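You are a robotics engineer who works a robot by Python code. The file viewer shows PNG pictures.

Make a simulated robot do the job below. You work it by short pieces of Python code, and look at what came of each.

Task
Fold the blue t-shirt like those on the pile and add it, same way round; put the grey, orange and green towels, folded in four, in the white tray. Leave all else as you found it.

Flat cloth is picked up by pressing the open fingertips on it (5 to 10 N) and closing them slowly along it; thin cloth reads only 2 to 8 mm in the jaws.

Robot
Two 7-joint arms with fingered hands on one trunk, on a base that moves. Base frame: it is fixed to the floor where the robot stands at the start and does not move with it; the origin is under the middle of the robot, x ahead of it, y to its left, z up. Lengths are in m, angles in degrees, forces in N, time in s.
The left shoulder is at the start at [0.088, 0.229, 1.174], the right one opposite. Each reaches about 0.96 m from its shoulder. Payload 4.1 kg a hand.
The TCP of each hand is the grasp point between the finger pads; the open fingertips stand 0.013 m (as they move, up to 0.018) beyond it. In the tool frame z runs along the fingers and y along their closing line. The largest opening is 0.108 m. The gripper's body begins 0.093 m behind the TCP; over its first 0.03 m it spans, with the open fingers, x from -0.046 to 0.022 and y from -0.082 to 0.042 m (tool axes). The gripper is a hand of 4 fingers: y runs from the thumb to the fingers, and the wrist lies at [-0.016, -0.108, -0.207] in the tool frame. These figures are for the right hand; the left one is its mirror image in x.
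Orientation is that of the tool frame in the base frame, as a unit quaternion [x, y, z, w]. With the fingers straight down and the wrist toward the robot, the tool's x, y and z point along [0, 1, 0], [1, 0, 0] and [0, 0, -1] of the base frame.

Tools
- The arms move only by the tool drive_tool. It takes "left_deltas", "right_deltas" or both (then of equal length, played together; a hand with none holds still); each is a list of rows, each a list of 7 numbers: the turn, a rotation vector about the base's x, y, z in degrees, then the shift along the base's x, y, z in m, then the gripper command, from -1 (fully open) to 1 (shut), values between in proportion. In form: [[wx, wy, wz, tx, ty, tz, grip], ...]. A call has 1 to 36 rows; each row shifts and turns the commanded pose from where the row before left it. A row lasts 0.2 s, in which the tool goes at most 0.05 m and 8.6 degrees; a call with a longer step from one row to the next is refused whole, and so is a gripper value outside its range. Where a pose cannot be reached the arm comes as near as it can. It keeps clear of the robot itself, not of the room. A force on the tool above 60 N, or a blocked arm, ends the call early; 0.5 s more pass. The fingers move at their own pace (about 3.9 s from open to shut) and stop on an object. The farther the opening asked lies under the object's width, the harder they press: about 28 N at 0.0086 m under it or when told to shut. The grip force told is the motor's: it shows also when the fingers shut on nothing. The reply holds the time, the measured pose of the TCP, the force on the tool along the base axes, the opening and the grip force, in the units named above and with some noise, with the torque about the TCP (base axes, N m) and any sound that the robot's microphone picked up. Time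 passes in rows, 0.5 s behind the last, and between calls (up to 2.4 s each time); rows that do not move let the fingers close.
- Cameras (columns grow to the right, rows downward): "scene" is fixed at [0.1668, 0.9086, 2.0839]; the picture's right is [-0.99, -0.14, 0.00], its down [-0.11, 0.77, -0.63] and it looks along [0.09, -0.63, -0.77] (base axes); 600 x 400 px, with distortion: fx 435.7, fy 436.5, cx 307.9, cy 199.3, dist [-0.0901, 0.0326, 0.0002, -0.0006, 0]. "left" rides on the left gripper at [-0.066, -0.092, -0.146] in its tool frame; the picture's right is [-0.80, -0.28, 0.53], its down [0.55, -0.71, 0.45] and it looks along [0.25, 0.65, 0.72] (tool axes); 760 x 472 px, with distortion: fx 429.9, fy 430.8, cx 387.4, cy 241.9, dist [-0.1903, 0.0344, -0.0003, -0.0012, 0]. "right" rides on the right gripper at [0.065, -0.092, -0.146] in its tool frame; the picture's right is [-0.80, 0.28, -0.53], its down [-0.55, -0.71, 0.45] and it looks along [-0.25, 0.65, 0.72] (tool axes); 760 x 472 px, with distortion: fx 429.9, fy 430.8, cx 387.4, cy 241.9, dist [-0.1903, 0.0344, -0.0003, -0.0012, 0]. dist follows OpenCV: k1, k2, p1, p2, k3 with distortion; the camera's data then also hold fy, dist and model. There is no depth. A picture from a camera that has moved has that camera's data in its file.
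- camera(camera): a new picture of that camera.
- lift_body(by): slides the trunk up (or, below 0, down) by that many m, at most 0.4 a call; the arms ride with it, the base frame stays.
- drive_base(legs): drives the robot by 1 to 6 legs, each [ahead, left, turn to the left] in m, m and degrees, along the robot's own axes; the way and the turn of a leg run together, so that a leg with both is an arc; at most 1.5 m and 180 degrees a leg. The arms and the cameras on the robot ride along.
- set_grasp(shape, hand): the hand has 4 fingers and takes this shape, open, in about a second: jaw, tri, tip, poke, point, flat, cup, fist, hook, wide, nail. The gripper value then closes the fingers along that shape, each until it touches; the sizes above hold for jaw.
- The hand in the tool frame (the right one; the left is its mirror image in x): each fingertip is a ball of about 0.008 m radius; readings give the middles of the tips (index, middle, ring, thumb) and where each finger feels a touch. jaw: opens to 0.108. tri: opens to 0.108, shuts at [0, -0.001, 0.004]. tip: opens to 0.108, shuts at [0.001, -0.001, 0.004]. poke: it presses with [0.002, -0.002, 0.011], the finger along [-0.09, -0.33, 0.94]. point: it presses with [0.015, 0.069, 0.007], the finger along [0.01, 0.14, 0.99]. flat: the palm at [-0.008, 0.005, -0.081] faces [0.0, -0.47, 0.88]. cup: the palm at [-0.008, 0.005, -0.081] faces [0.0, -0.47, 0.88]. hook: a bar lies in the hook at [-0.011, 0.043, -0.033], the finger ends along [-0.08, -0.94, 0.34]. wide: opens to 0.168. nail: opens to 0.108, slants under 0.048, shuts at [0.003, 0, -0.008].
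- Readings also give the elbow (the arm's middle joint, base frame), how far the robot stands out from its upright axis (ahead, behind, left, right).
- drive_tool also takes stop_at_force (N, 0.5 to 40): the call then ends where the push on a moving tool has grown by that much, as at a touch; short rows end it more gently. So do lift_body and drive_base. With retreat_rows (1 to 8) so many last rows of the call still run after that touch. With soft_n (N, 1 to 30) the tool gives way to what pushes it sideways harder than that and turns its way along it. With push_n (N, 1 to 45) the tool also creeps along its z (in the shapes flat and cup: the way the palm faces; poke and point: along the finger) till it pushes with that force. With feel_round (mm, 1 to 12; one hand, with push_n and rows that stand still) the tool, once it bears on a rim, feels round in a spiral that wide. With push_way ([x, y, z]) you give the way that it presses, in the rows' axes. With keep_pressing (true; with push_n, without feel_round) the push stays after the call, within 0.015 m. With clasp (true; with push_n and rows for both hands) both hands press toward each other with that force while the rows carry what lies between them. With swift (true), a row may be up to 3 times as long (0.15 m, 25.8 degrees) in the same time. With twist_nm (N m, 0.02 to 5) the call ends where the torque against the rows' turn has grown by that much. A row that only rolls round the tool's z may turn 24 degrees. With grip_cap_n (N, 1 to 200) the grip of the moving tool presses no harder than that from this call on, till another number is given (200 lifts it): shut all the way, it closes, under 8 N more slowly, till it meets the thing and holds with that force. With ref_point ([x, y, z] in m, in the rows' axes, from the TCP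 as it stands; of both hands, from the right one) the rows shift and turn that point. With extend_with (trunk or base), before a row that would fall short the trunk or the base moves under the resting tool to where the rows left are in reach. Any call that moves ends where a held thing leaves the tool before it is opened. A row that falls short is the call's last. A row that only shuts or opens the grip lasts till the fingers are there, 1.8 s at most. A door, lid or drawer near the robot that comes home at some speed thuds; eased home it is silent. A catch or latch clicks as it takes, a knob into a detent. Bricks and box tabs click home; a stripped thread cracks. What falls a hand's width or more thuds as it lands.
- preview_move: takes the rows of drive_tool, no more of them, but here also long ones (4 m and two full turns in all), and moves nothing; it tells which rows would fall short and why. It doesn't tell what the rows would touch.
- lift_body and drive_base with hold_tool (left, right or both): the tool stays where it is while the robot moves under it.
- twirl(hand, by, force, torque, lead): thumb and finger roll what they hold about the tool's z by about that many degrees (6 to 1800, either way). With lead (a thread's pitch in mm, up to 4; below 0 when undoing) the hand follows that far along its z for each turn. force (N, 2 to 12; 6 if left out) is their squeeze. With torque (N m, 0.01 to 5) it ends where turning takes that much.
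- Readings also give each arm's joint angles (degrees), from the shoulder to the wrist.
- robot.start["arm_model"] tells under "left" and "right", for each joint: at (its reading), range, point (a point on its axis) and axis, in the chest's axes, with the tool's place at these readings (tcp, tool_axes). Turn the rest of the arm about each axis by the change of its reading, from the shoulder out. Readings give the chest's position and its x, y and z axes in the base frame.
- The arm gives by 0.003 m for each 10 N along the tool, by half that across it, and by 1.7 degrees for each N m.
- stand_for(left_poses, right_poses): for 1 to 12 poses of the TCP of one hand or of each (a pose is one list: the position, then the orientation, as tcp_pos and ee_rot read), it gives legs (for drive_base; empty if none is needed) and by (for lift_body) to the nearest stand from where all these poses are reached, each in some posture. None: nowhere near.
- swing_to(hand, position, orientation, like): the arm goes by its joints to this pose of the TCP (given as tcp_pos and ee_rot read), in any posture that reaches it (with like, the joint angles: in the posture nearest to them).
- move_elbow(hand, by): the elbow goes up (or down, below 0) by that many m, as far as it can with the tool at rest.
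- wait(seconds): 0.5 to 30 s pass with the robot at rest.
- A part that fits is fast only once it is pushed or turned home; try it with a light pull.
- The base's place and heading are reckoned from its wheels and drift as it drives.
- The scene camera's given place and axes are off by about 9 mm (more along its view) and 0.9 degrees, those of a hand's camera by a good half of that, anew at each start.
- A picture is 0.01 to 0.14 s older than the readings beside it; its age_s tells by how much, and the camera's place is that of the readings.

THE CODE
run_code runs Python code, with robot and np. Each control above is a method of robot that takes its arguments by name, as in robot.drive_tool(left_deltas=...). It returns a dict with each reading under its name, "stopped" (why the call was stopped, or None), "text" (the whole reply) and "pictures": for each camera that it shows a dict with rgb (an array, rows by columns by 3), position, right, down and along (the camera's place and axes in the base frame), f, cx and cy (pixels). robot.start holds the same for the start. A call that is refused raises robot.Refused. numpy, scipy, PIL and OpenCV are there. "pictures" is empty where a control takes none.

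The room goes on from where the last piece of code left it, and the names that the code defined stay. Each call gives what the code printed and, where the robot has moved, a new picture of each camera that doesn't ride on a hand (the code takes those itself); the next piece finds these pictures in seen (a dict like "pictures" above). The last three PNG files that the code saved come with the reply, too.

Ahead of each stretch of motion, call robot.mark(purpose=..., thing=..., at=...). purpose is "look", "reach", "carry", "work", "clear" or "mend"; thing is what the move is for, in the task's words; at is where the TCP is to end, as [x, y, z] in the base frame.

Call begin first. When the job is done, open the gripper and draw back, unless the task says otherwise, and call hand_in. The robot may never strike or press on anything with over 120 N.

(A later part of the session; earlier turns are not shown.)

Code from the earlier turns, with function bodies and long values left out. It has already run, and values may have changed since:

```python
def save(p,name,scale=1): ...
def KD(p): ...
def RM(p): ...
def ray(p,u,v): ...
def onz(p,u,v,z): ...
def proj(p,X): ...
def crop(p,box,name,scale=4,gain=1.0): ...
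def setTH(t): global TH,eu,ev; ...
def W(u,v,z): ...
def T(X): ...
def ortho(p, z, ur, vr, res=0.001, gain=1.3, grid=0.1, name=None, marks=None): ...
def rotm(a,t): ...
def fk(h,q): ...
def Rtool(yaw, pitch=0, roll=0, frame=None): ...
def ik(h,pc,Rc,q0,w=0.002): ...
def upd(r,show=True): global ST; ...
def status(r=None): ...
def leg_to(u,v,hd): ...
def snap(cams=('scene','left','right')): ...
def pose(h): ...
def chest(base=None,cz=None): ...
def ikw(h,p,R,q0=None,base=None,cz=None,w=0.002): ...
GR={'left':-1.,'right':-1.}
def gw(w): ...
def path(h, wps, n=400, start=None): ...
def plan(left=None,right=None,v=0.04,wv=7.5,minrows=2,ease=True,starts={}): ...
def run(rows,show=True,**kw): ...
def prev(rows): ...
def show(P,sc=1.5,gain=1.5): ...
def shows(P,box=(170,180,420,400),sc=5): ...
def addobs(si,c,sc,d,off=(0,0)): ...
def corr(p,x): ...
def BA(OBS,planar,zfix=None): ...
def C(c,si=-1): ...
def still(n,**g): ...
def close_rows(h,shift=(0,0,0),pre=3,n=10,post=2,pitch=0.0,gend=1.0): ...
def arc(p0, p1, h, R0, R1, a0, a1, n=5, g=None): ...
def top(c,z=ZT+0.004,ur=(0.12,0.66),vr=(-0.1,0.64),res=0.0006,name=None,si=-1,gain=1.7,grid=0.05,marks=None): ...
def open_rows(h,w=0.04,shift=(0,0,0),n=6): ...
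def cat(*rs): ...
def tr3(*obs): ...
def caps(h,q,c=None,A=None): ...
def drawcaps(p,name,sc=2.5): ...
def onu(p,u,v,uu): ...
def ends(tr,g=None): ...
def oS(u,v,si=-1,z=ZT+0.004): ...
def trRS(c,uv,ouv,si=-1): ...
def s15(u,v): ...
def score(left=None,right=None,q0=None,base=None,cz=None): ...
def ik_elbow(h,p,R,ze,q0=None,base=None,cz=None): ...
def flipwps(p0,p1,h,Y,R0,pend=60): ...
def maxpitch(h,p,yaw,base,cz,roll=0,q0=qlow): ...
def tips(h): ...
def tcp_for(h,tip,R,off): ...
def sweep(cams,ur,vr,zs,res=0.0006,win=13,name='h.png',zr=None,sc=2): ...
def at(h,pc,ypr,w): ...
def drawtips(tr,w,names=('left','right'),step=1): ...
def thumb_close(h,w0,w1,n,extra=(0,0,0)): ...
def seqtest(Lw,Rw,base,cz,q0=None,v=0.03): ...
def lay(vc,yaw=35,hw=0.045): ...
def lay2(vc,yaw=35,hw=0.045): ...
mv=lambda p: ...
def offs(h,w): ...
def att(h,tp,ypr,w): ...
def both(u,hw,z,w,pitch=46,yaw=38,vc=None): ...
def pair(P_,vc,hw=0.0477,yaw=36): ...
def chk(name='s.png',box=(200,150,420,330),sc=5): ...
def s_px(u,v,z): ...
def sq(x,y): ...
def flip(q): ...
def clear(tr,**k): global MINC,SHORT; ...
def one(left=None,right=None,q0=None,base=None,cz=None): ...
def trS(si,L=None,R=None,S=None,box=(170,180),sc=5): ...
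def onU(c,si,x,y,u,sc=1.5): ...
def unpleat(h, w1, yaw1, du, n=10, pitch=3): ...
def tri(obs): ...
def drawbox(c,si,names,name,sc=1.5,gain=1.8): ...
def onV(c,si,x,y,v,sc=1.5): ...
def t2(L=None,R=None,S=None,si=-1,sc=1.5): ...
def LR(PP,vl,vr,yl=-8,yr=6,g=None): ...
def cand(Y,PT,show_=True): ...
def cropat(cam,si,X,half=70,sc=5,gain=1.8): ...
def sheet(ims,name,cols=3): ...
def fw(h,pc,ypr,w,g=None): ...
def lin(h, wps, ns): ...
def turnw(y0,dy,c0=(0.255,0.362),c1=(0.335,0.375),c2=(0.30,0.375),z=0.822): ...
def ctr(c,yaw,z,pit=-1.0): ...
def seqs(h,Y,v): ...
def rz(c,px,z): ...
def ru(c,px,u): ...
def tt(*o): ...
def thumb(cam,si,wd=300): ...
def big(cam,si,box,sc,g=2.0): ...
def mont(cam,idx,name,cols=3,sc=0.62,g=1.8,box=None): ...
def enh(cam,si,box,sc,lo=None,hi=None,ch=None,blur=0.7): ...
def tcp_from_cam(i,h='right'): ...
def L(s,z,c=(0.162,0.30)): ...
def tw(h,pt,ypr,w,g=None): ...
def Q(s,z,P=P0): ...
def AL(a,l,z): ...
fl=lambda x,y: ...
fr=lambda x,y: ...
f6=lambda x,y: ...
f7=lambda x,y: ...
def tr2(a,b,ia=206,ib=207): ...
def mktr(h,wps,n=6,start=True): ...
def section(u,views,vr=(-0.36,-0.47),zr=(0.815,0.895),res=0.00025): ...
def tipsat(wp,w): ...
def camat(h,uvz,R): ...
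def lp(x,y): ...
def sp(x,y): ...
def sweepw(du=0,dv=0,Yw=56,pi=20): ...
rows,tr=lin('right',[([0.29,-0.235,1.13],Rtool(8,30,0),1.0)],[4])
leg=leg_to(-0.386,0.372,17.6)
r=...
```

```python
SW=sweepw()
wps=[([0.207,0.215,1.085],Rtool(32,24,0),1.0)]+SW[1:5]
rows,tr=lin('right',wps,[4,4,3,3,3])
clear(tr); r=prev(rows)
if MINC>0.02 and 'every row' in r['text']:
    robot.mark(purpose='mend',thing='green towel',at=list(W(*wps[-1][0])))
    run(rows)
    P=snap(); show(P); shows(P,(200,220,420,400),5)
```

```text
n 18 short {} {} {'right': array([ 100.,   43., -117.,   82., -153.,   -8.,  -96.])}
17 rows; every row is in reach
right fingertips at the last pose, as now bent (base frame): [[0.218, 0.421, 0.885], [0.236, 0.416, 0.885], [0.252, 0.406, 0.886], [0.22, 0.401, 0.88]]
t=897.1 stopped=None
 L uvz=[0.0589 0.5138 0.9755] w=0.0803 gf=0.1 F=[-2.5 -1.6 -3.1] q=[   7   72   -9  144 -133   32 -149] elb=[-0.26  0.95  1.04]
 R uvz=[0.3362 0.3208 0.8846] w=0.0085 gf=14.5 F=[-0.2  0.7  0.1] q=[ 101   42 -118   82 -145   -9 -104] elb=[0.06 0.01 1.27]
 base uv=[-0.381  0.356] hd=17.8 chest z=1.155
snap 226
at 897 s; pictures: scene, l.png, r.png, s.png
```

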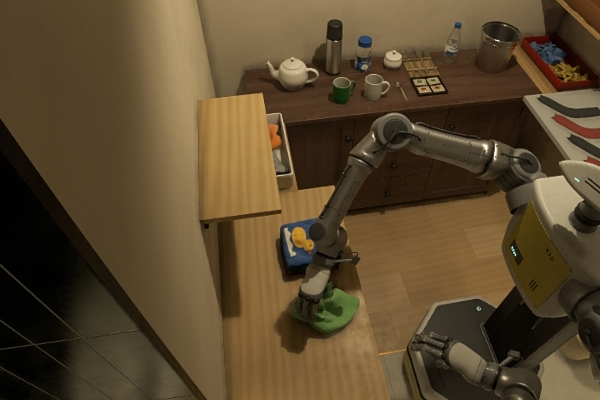

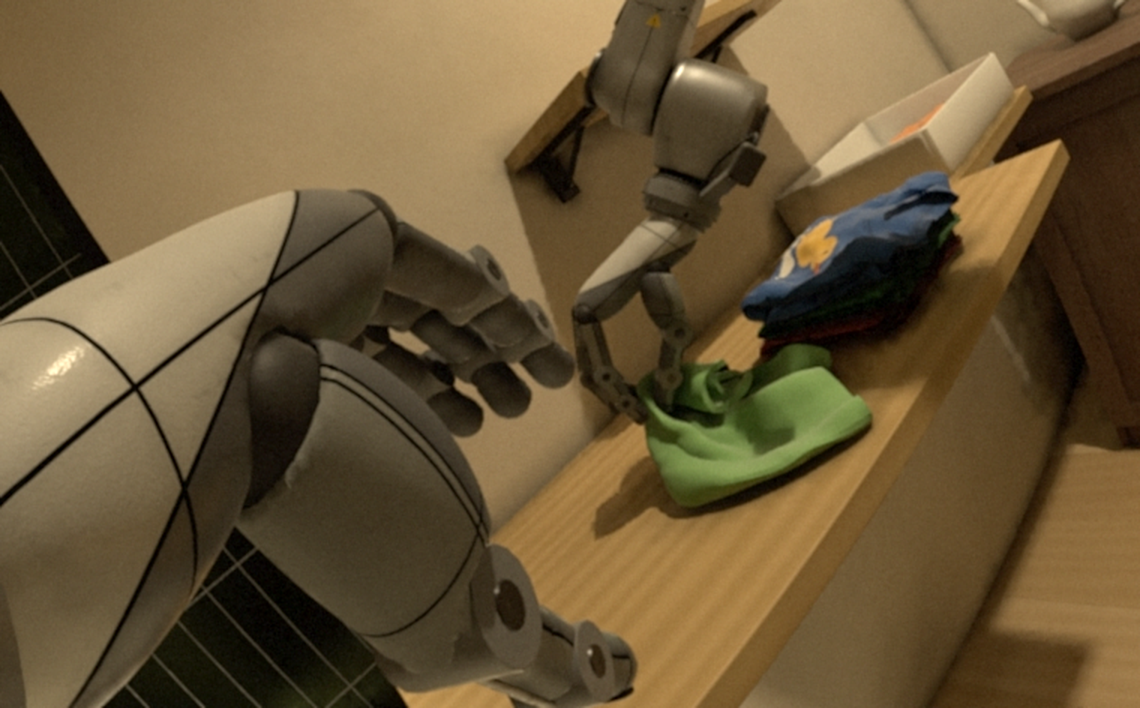

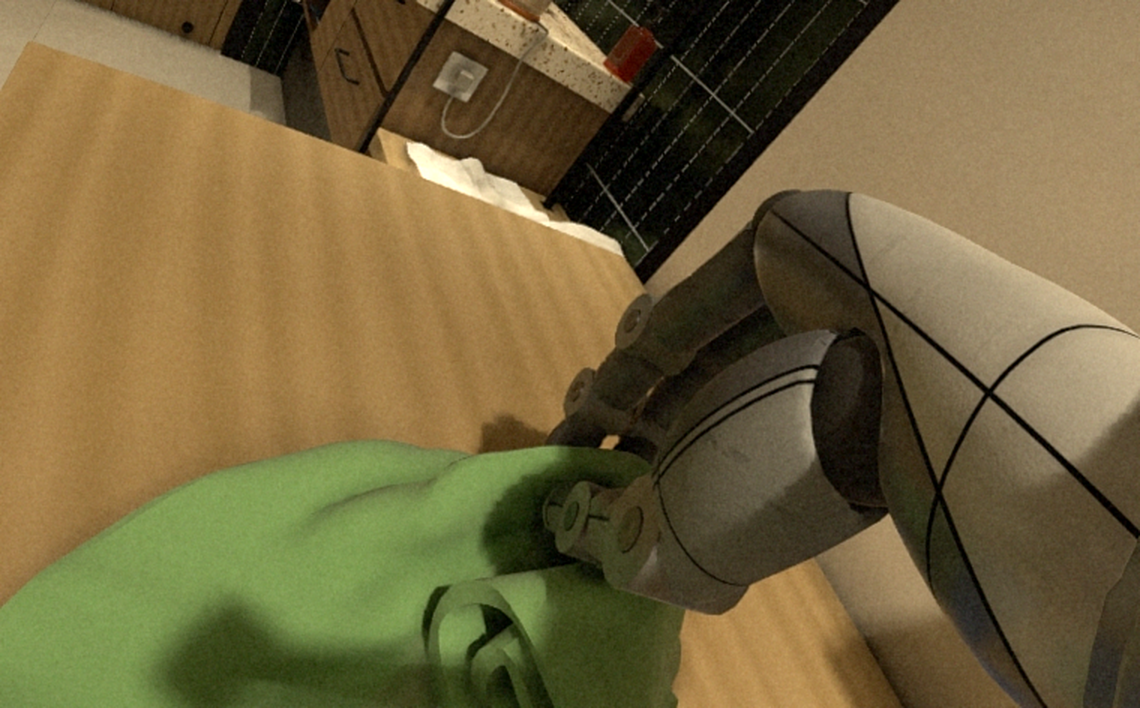

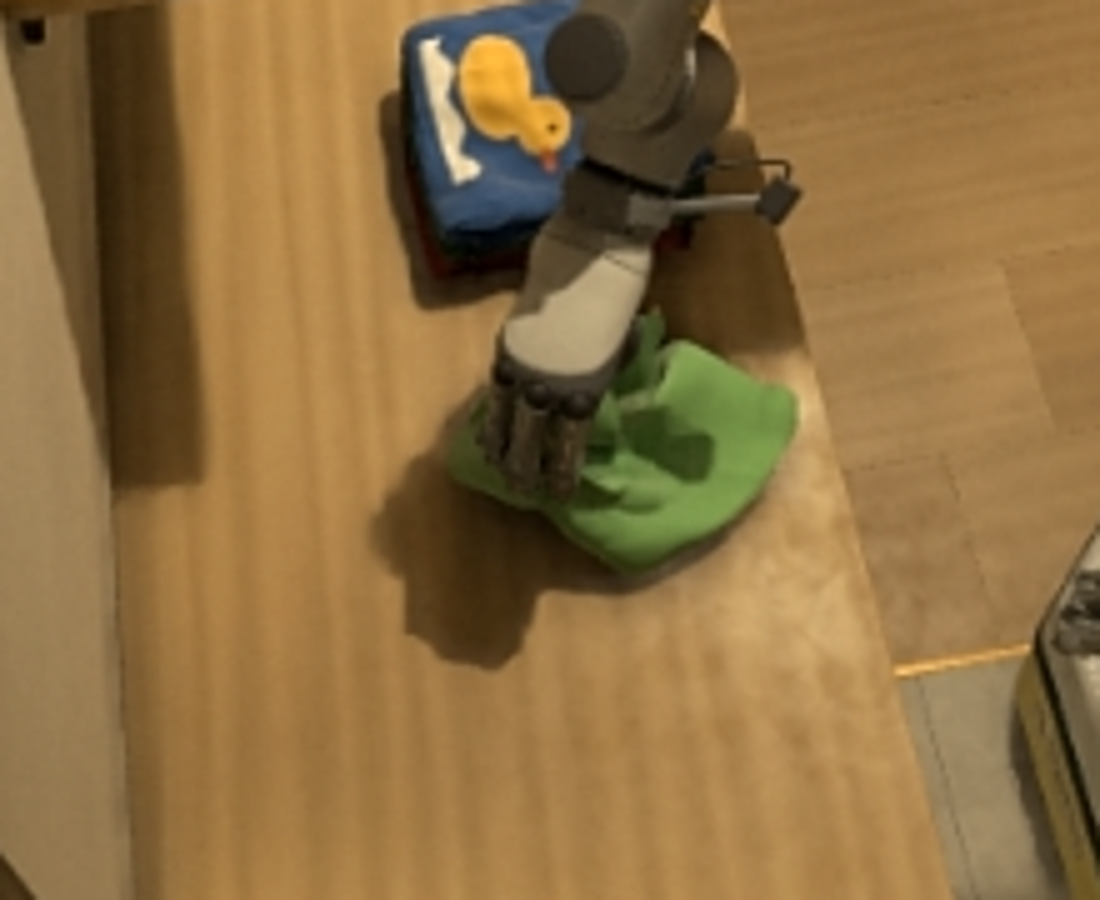

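```python
wps=[([0.355,0.385,0.86],Rtool(58,20,0),1.0),([0.372,0.455,0.842],Rtool(60,18,0),1.0),([0.376,0.475,0.836],Rtool(60,17,0),1.0)]
rows,tr=lin('right',wps,[3,3,2])
clear(tr); r=prev(rows)
if MINC>0.008 and 'every row' in r['text']:
    robot.mark(purpose='mend',thing='green towel',at=list(W(*wps[-1][0])))
    run(rows)
    P=snap(); show(P); shows(P,(200,220,420,400),5)
```

```text
n 9 short {} {} {'right': array([ 101.,   13., -127.,   52., -148.,  -17.,  -85.])}
8 rows; every row is in reach
right fingertips at the last pose, as now bent (base frame): [[0.208, 0.58, 0.836], [0.226, 0.575, 0.836], [0.243, 0.567, 0.837], [0.212, 0.559, 0.832]]
t=899.5 stopped=None
 L uvz=[0.0586 0.5134 0.9757] w=0.0803 gf=0.0 F=[-3.8 -1.6 -3.7] q=[   8   72  -10  144 -133   33 -149] elb=[-0.25  0.95  1.04]
 R uvz=[0.3762 0.4749 0.8393] w=0.0085 gf=13.8 F=[ 0.9 -4.5  8.9] q=[ 102   13 -128   53 -147  -17  -86] elb=[0.08 0.19 1.22]
 base uv=[-0.381  0.356] hd=17.8 chest z=1.155
snap 227
at 899 s; pictures: scene, l.png, r.png, s.png
```

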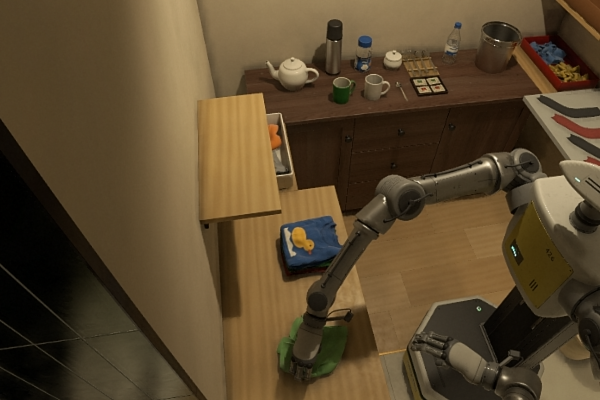

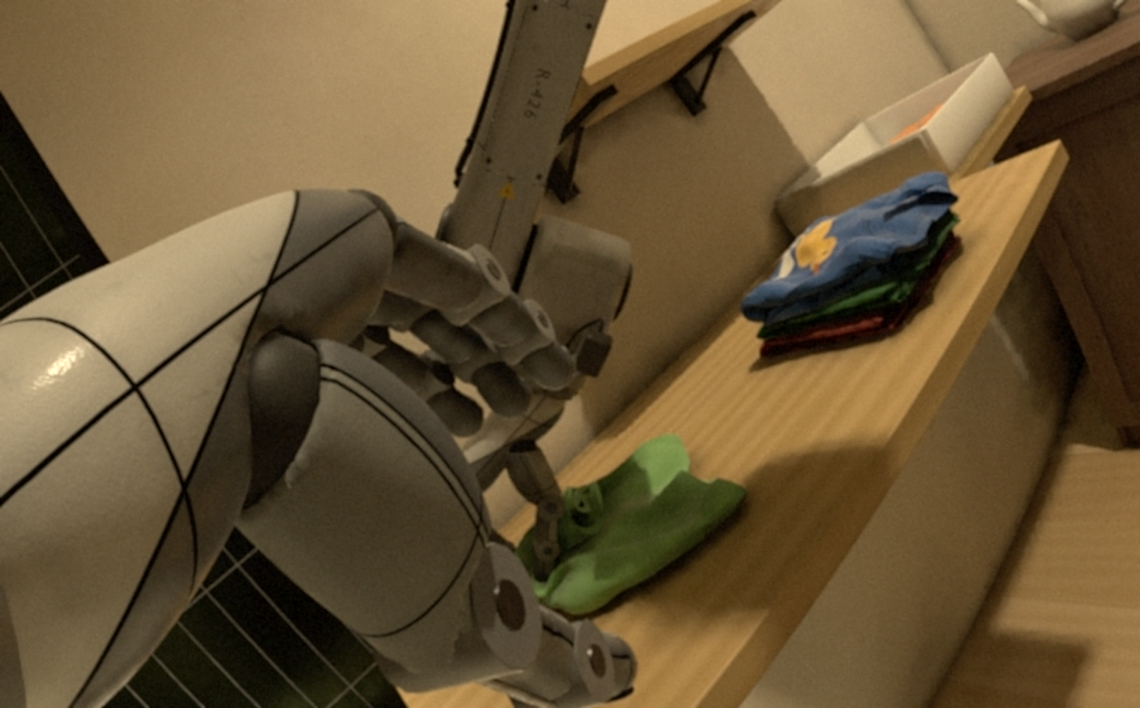

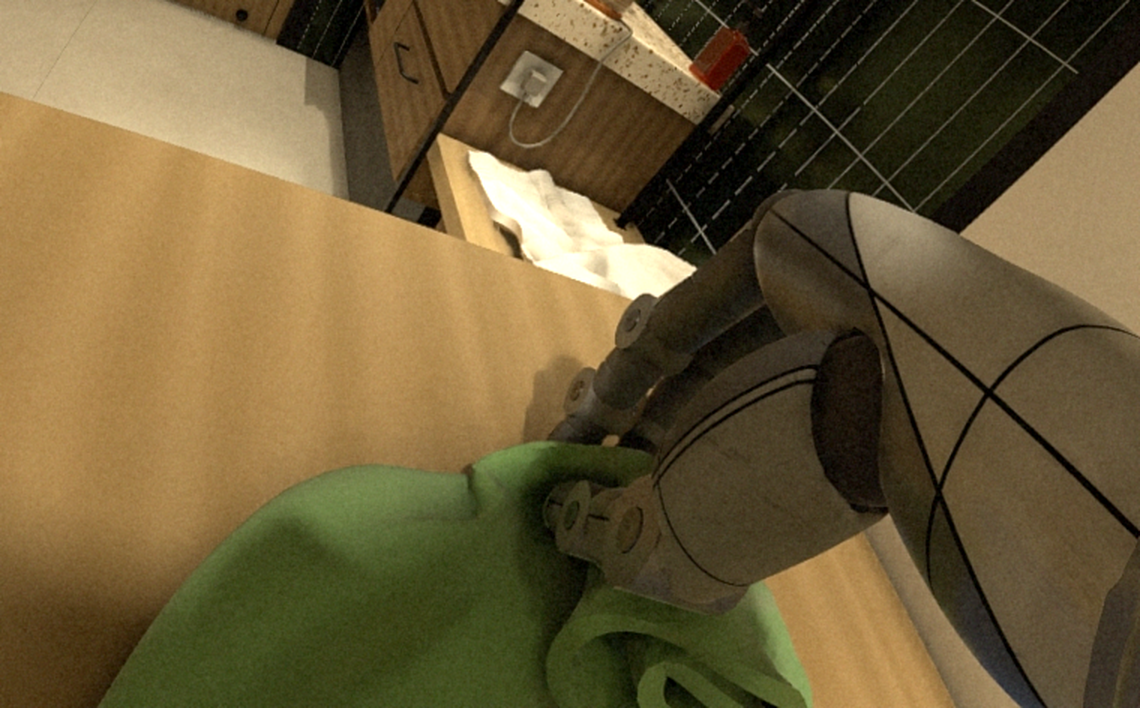

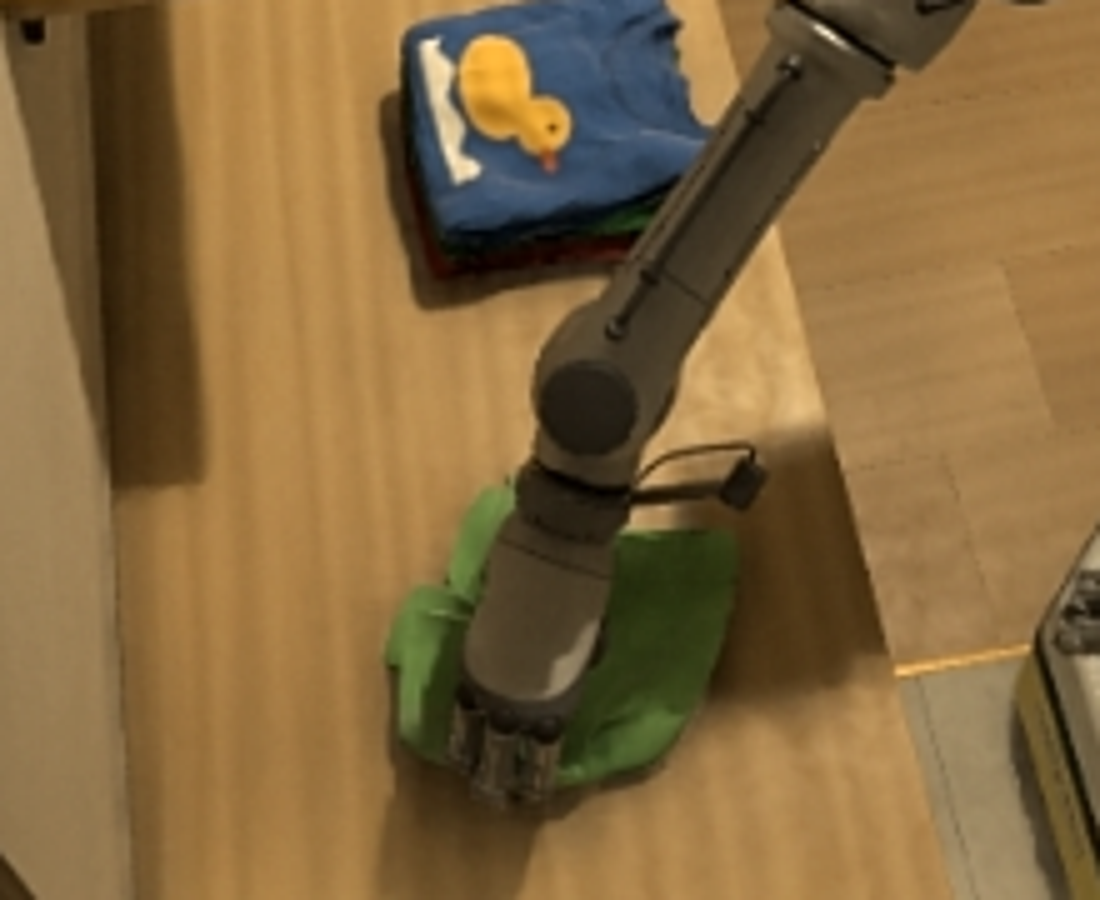

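```python
th=tips('right')[3]; print(th)
d=np.array([np.cos(np.radians(60)),np.sin(np.radians(60)),0])
wps=[tw('right',th+[0,0,0.004],(60,17,0),0.03),tw('right',th+0.014*d+[0,0,0.008],(60,17,0),0.04),tw('right',th+0.02*d+[0,0,0.05],(58,17,0),0.04),
     ([0.36,0.40,0.95],Rtool(38,12,0),gw(0.04)),([0.335,0.31,0.985],Rtool(18,8,0),gw(0.04))]
rows,tr=lin('right',wps,[4,2,3,4,4])
clear(tr); r=prev(rows)
if MINC>0.008 and 'every row' in r['text']:
    robot.mark(purpose='clear',thing='green towel',at=list(W(*wps[-1][0])))
    run(rows)
    P=snap(); show(P); shows(P,(200,220,420,400),5)
```

```text
[0.3718 0.4692 0.8361]
n 18 short {} {} {'right': array([ 125.,   35., -137.,   86.,  -90.,   15., -112.])}
17 rows; right hand would fall short: row 16, 17 (row 16: joint 3 at its end (1 is at the shoulder); short by 0.014 m and 3.0 degrees; another posture of the arm reaches the last pose; with extend_with the robot looks for a place from which the rows are in reach)
right fingertips at the last pose, as now bent (base frame): [[0.229, 0.411, 0.98], [0.24, 0.395, 0.98], [0.247, 0.378, 0.982], [0.218, 0.393, 0.98]]
at 899 s; pictures: scene
```

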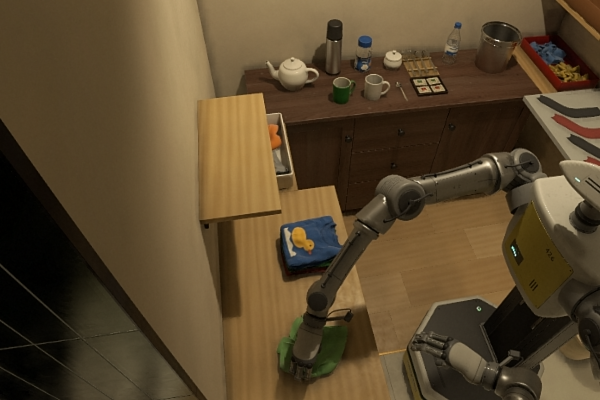

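```python
wps=wps[:3]+[([0.355,0.39,0.95],Rtool(40,14,0),gw(0.04)),([0.345,0.345,0.965],Rtool(30,12,0),gw(0.04))]
rows,tr=lin('right',wps,[4,2,3,4,3])
clear(tr); r=prev(rows)
if MINC>0.008 and 'every row' in r['text']:
    robot.mark(purpose='clear',thing='green towel',at=list(W(*wps[-1][0])))
    run(rows)
    P=snap(); show(P); shows(P,(200,220,420,400),5)
```

```text
n 17 short {} {} {'right': array([ 126.,   26., -140.,   85., -132.,    5.,  -71.])}
16 rows; every row is in reach
right fingertips at the last pose, as now bent (base frame): [[0.225, 0.447, 0.96], [0.239, 0.435, 0.96], [0.249, 0.419, 0.963], [0.218, 0.428, 0.959]]
t=903.2 stopped=None
 L uvz=[0.0589 0.514  0.9756] w=0.0803 gf=0.0 F=[-1.9 -1.1 -3. ] q=[   7   72   -9  144 -133   33 -149] elb=[-0.25  0.95  1.04]
 R uvz=[0.3445 0.3453 0.9616] w=0.0427 gf=0.0 F=[-0.1  2.   1. ] q=[ 125   28 -138   86 -131    7  -74] elb=[0.03 0.14 1.39]
 base uv=[-0.381  0.356] hd=17.8 chest z=1.155
snap 228
at 903 s; pictures: scene, l.png, r.png, s.png
```

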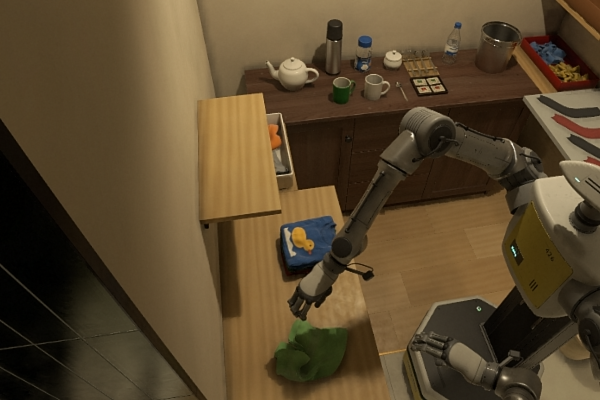

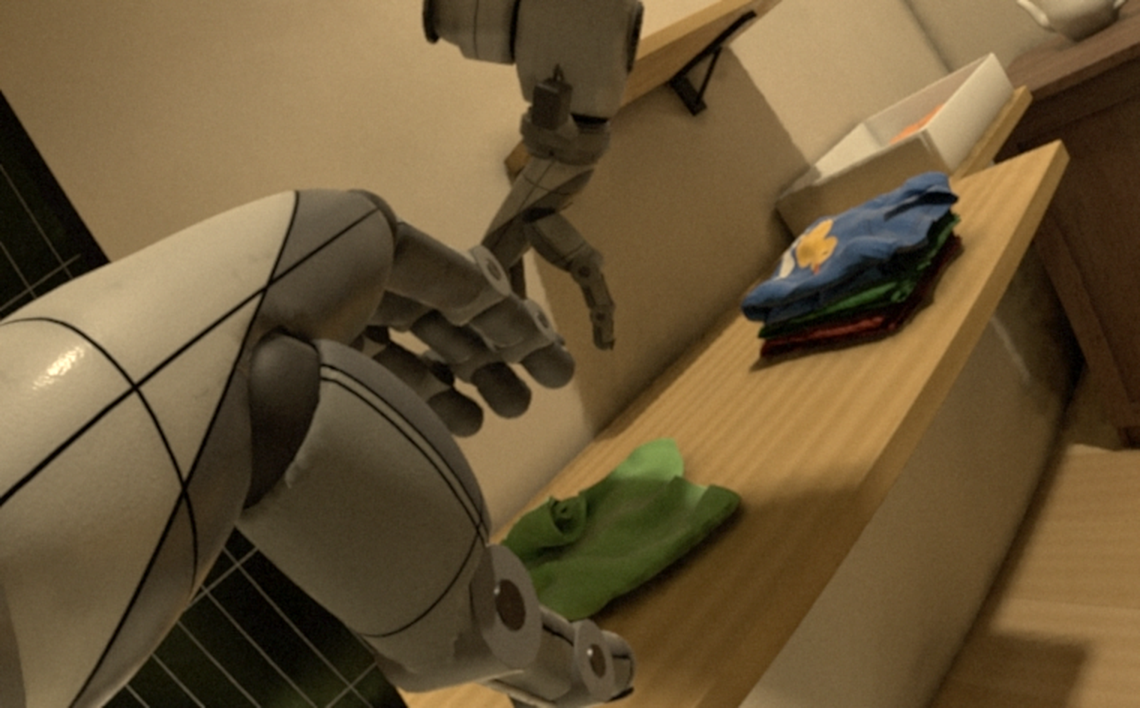

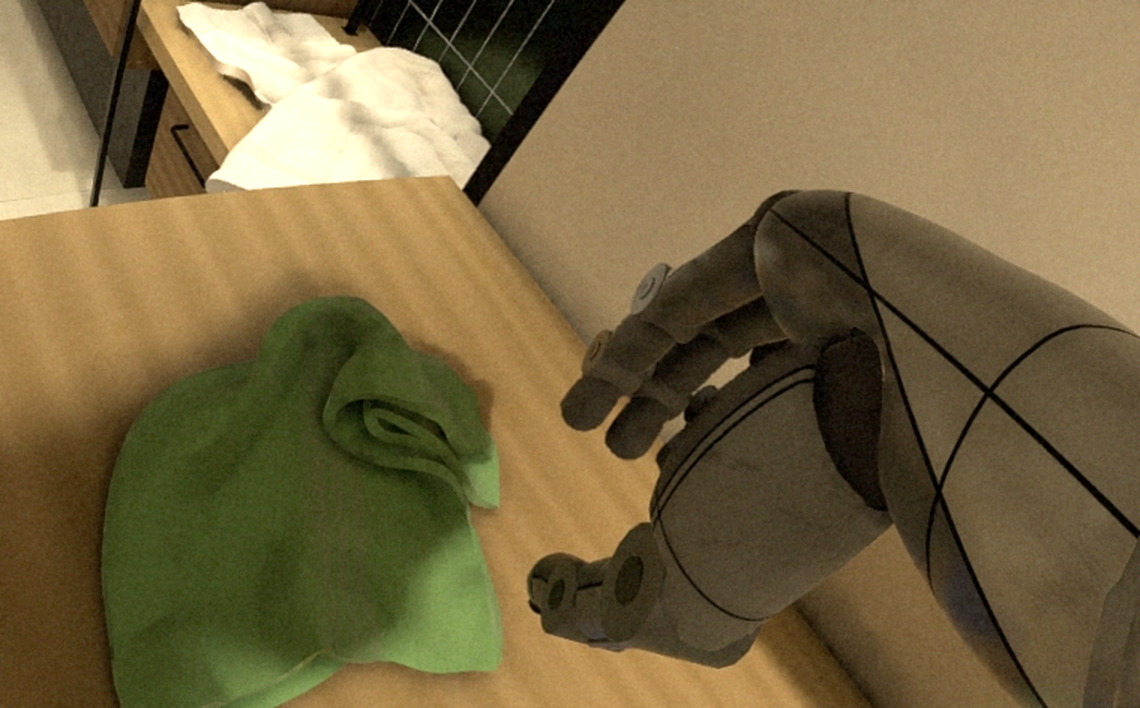

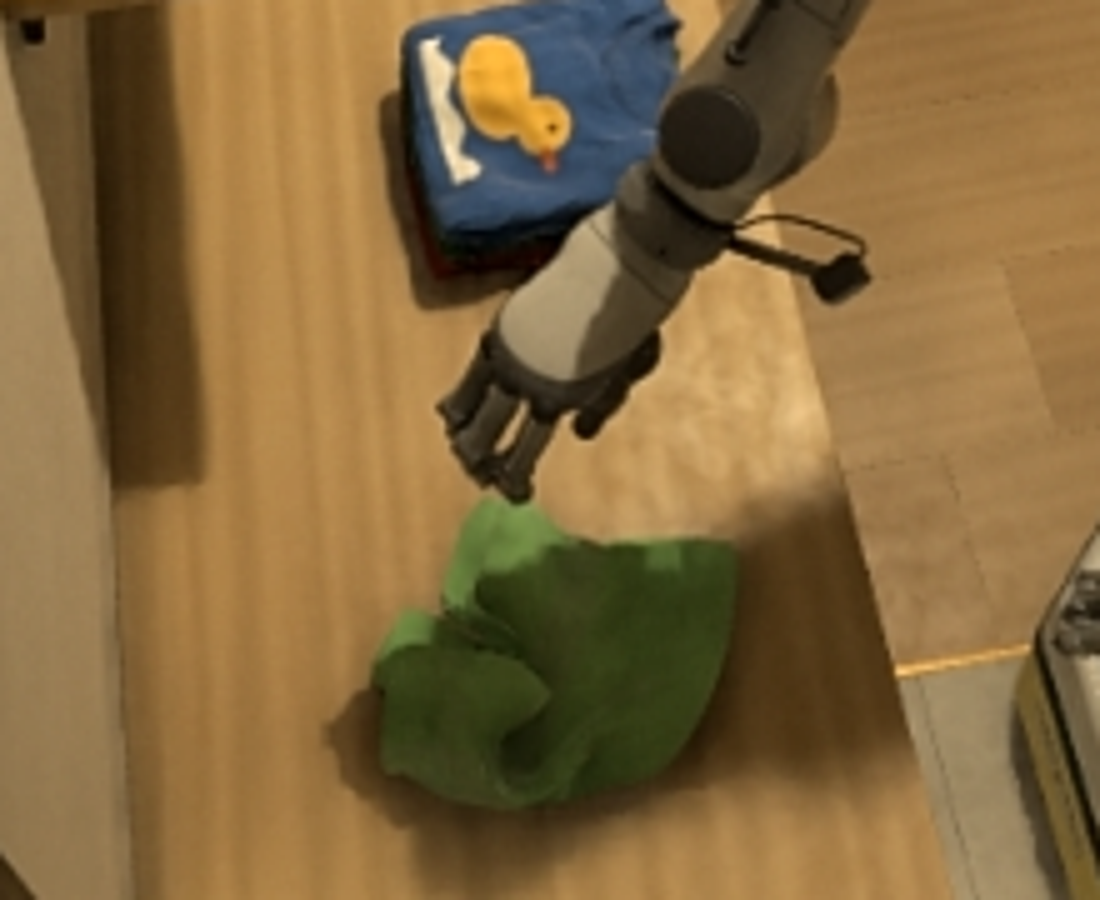

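```python
top('right',z=0.835,ur=(0.18,0.54),vr=(0.22,0.58),res=0.0004,name='a.png',si=228,gain=2.0)
top('scene',z=0.835,ur=(0.18,0.54),vr=(0.22,0.58),res=0.0004,name='b.png',si=228,gain=2.0)
big('right',228,(150,180,370,400),5,2.4).save('c.png')
print('loop',tri([('right',228,323/1.5,418/1.5),('left',228,552/1.5,500/1.5)]))
```

```text
loop (array([0.34 , 0.433, 0.88 ]), [0.006, 0.006])
at 903 s; pictures: a.png, b.png, c.png
```

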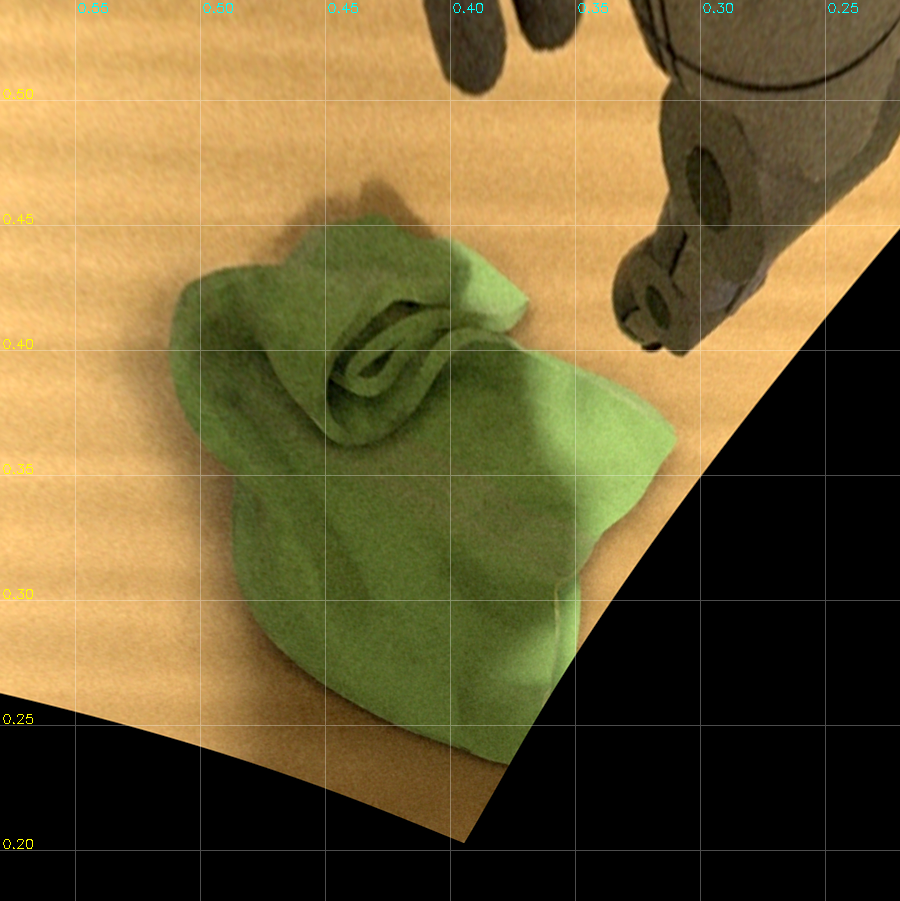

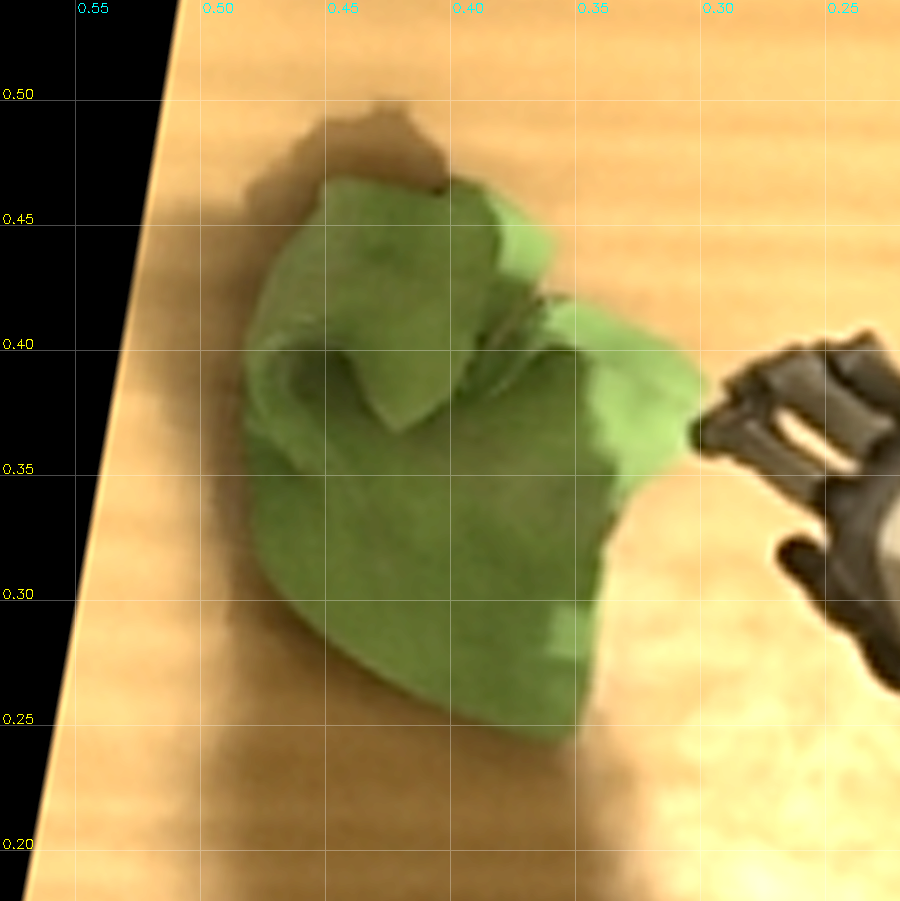

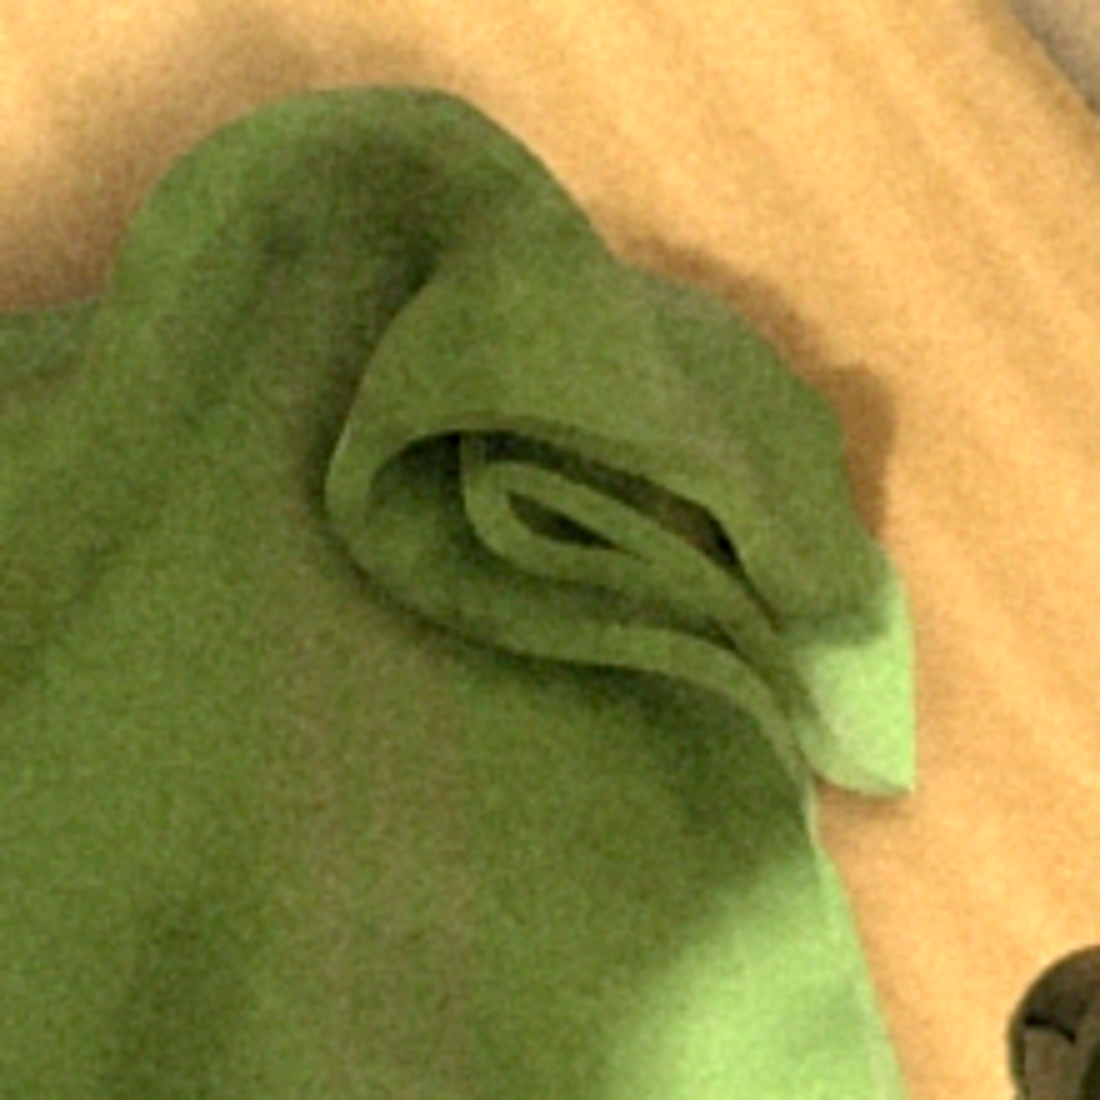

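```python
print(tri([('right',228,323/1.5,418/1.5),('scene',228,200+548/5,220+698/5)]))
for yaw in (10,0,-15):
    wps=[([0.35,0.41,0.93],Rtool((yaw+30)/2,24,0),gw(0.055)),([0.36,0.43,0.865],Rtool(yaw,30,0),gw(0.055)),([0.41,0.42,0.90],Rtool(yaw,22,0),1),([0.47,0.41,0.84],Rtool(yaw,15,0),1),
         ([0.36,0.42,0.9],Rtool(yaw-10,15,0),1),([0.28,0.42,0.83],Rtool(yaw-15,15,0),1)]
    rows,tr=lin('right',wps,[4,4,3,3,4,4]); print(yaw); clear(tr); r=prev(rows)
    clear(tr,q0={'right':np.array([52,60,-45,95,-130,60,-130.])}) if False else None
for yaw in (10,0,-15):
    q=ikw('right',np.array(W(0.36,0.43,0.865)),Rtool(yaw,30,0),q0=np.array([50,40,-45,90,-140,60,-120.]))
    print(yaw,np.round(q[0]) if isinstance(q,tuple) else np.round(q), q[1:3] if isinstance(q,tuple) else '')
```

```text
(array([0.363, 0.436, 0.848]), [0.0084, 0.0084])
10
n 23 short {} {'arms': ((0.037), 'fing', 'wrist', 22)} {'right': array([ 106.,   13., -117.,   84., -128.,   61.,  -58.])}
22 rows; every row is in reach
right fingertips at the last pose, as now bent (base frame): [[0.164, 0.499, 0.833], [0.169, 0.481, 0.834], [0.172, 0.463, 0.837], [0.114, 0.477, 0.821]]
0
n 23 short {} {'arms': ((0.019), 'fing', 'wrist', 22)} {'right': array([ 106.,   10., -117.,   79., -121.,   67.,  -56.])}
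22 rows; every row is in reach
right fingertips at the last pose, as now bent (base frame): [[0.166, 0.495, 0.833], [0.168, 0.476, 0.834], [0.168, 0.458, 0.837], [0.113, 0.482, 0.821]]
-15
n 23 short {} {'arms': ((-0.0), 'fing', 'wrist', 22)} {'right': array([ 106.,    5., -117.,   70., -110.,   74.,  -54.])}
22 rows; right hand would fall short: row 21, 22 (row 21: the arm would meet the other arm; short by 0.006 m and 0.0 degrees; the last pose is in reach with the trunk moved by 0.05 m; with extend_with the robot looks for a place from which the rows are in reach)
right fingertips at the last pose, as now bent (base frame): [[0.168, 0.488, 0.833], [0.165, 0.469, 0.834], [0.16, 0.452, 0.837], [0.113, 0.489, 0.821]]
10 [  86.   25.  -92.   85. -163.   62.  -80.] (np.float64(4.459100994725301e-07), np.float64(0.0005219762564022058))
0 [  84.   21.  -86.   82. -163.   74.  -81.] (np.float64(2.167154820285173e-07), np.float64(0.0002580809826587169))
-15 [  82.   14.  -82.   74. -163.   87.  -80.] (np.float64(1.348629001058792e-07), np.float64(0.00015105482111078296))
at 903 s; pictures: scene
```

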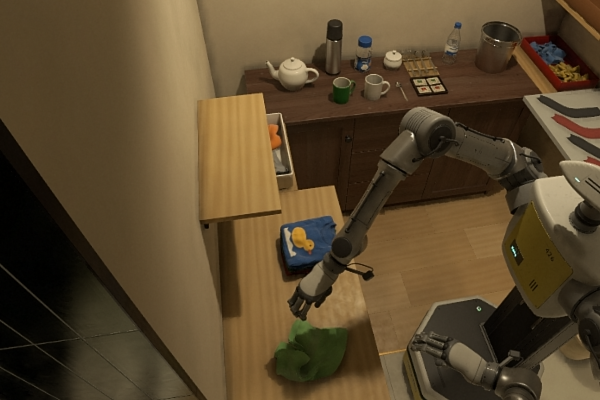

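```python
g6=gw(0.06)
rR,tR=lin('right',[([0.348,0.39,0.945],Rtool(17,21,0),g6),([0.352,0.425,0.925],Rtool(5,28,0),g6)],[4,4])
rL,tL=lin('left',[([0.10,0.655,0.99],Rtool(-45,35,0),GR['left'])],[8])
rows={**rR,**rL}; tr={**tR,**tL}
clear(tr); r=prev(rows)
if MINC>0.02 and 'every row' in r['text']:
    robot.mark(purpose='mend',thing='green towel',at=list(W(0.352,0.425,0.925)))
    run(rows); print(tips('right'))
    P=snap(); show(P)
```

```text
n 9 short {} {} {'right': array([ 114.,   16., -121.,   85., -140.,   54.,  -55.]), 'left': array([  33.,  109.,  -47.,  128., -157.,  -11., -110.])}
8 rows; every row is in reach
left fingertips at the last pose, as now bent (base frame): [[-0.07, 0.629, 1.014], [-0.061, 0.645, 1.014], [-0.054, 0.661, 1.017], [-0.133, 0.676, 0.961]]
right fingertips at the last pose, as now bent (base frame): [[0.227, 0.529, 0.934], [0.235, 0.512, 0.935], [0.24, 0.495, 0.937], [0.185, 0.5, 0.91]]
t=905.3 stopped=None
 L uvz=[0.1005 0.6552 0.9898] w=0.0803 gf=0.1 F=[-2.8 -0.3 -2.3] q=[  42  110  -56  129 -155  -12 -112] elb=[-0.28  0.96  1.28]
 R uvz=[0.3512 0.4242 0.9242] w=0.0578 gf=0.0 F=[ 1.9 -0.7  0.5] q=[ 112   19 -117   86 -141   57  -58] elb=[0.07 0.18 1.3 ]
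 base uv=[-0.381  0.356] hd=17.8 chest z=1.155
[array([0.385 , 0.4359, 0.9378]), array([0.3873, 0.4174, 0.9387]), array([0.3874, 0.3995, 0.9413]), array([0.3198, 0.4186, 0.9045])]
snap 229
at 905 s; pictures: scene, l.png, r.png
```

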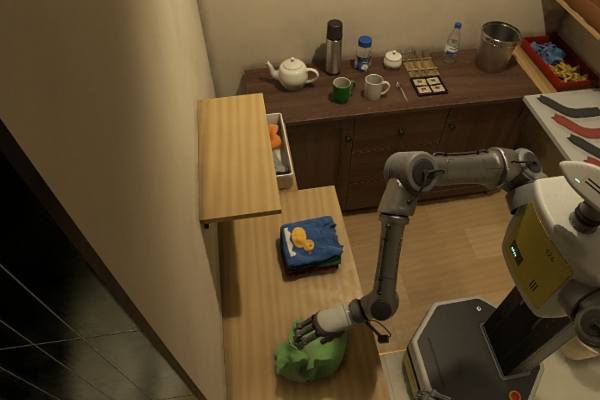

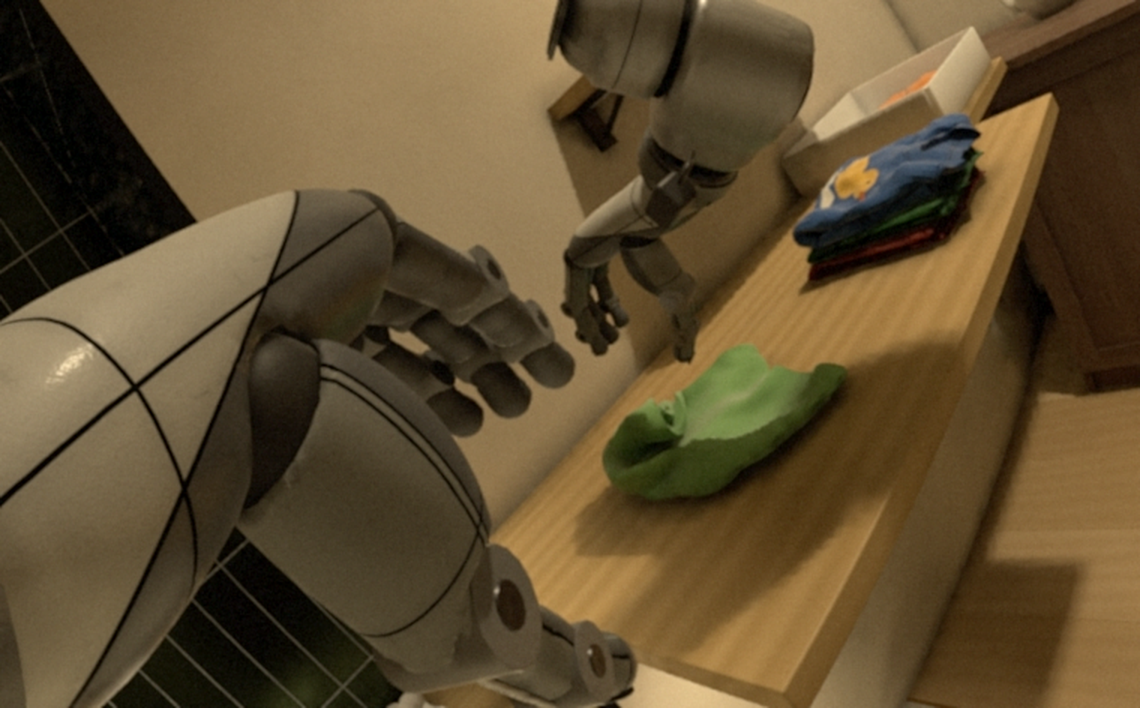

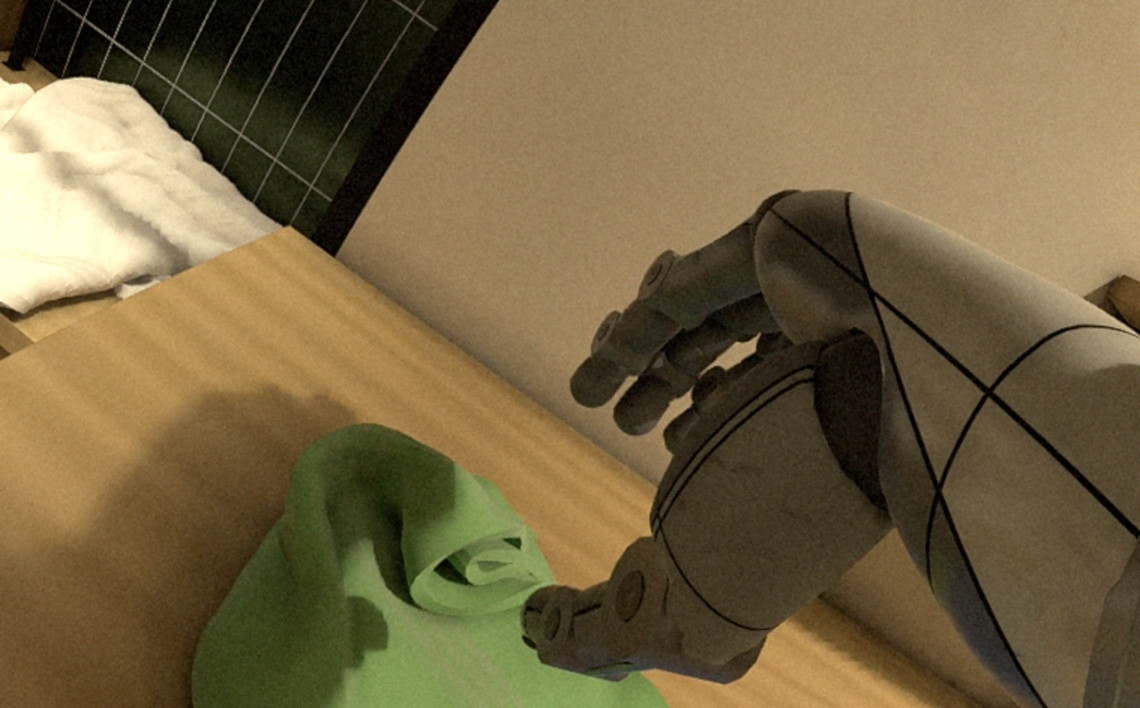

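```python
big('right',229,(180,260,400,460),5,2.0).save('c.png')
def p8(x,y): return (150+x/5,180+y/5)
print('outer tip',tri([('right',228,*p8(330,500)),('right',229,412/1.5,588/1.5)]))
print('inner tip',tri([('right',228,*p8(510,495)),('right',229,477/1.5,563/1.5)]))
print('L4 kink',tri([('right',228,*p8(712,512)),('right',229,520/1.5,538/1.5)]))
print('ridge',tri([('right',228,*p8(380,88)),('right',229,365/1.5,424/1.5)]))
print('L1 hem',tri([('right',228,*p8(550,655)),('right',229,480/1.5,612/1.5)]))
```

```text
outer tip (array([0.359, 0.442, 0.844]), [0.0012, 0.0012])
inner tip (array([0.373, 0.427, 0.859]), [0.0006, 0.0006])
L4 kink (array([0.4  , 0.414, 0.859]), [0.0005, 0.0005])
ridge (array([0.385, 0.487, 0.872]), [0.002, 0.002])
L1 hem (array([0.381, 0.412, 0.834]), [0.0005, 0.0005])
at 905 s; pictures: c.png
```

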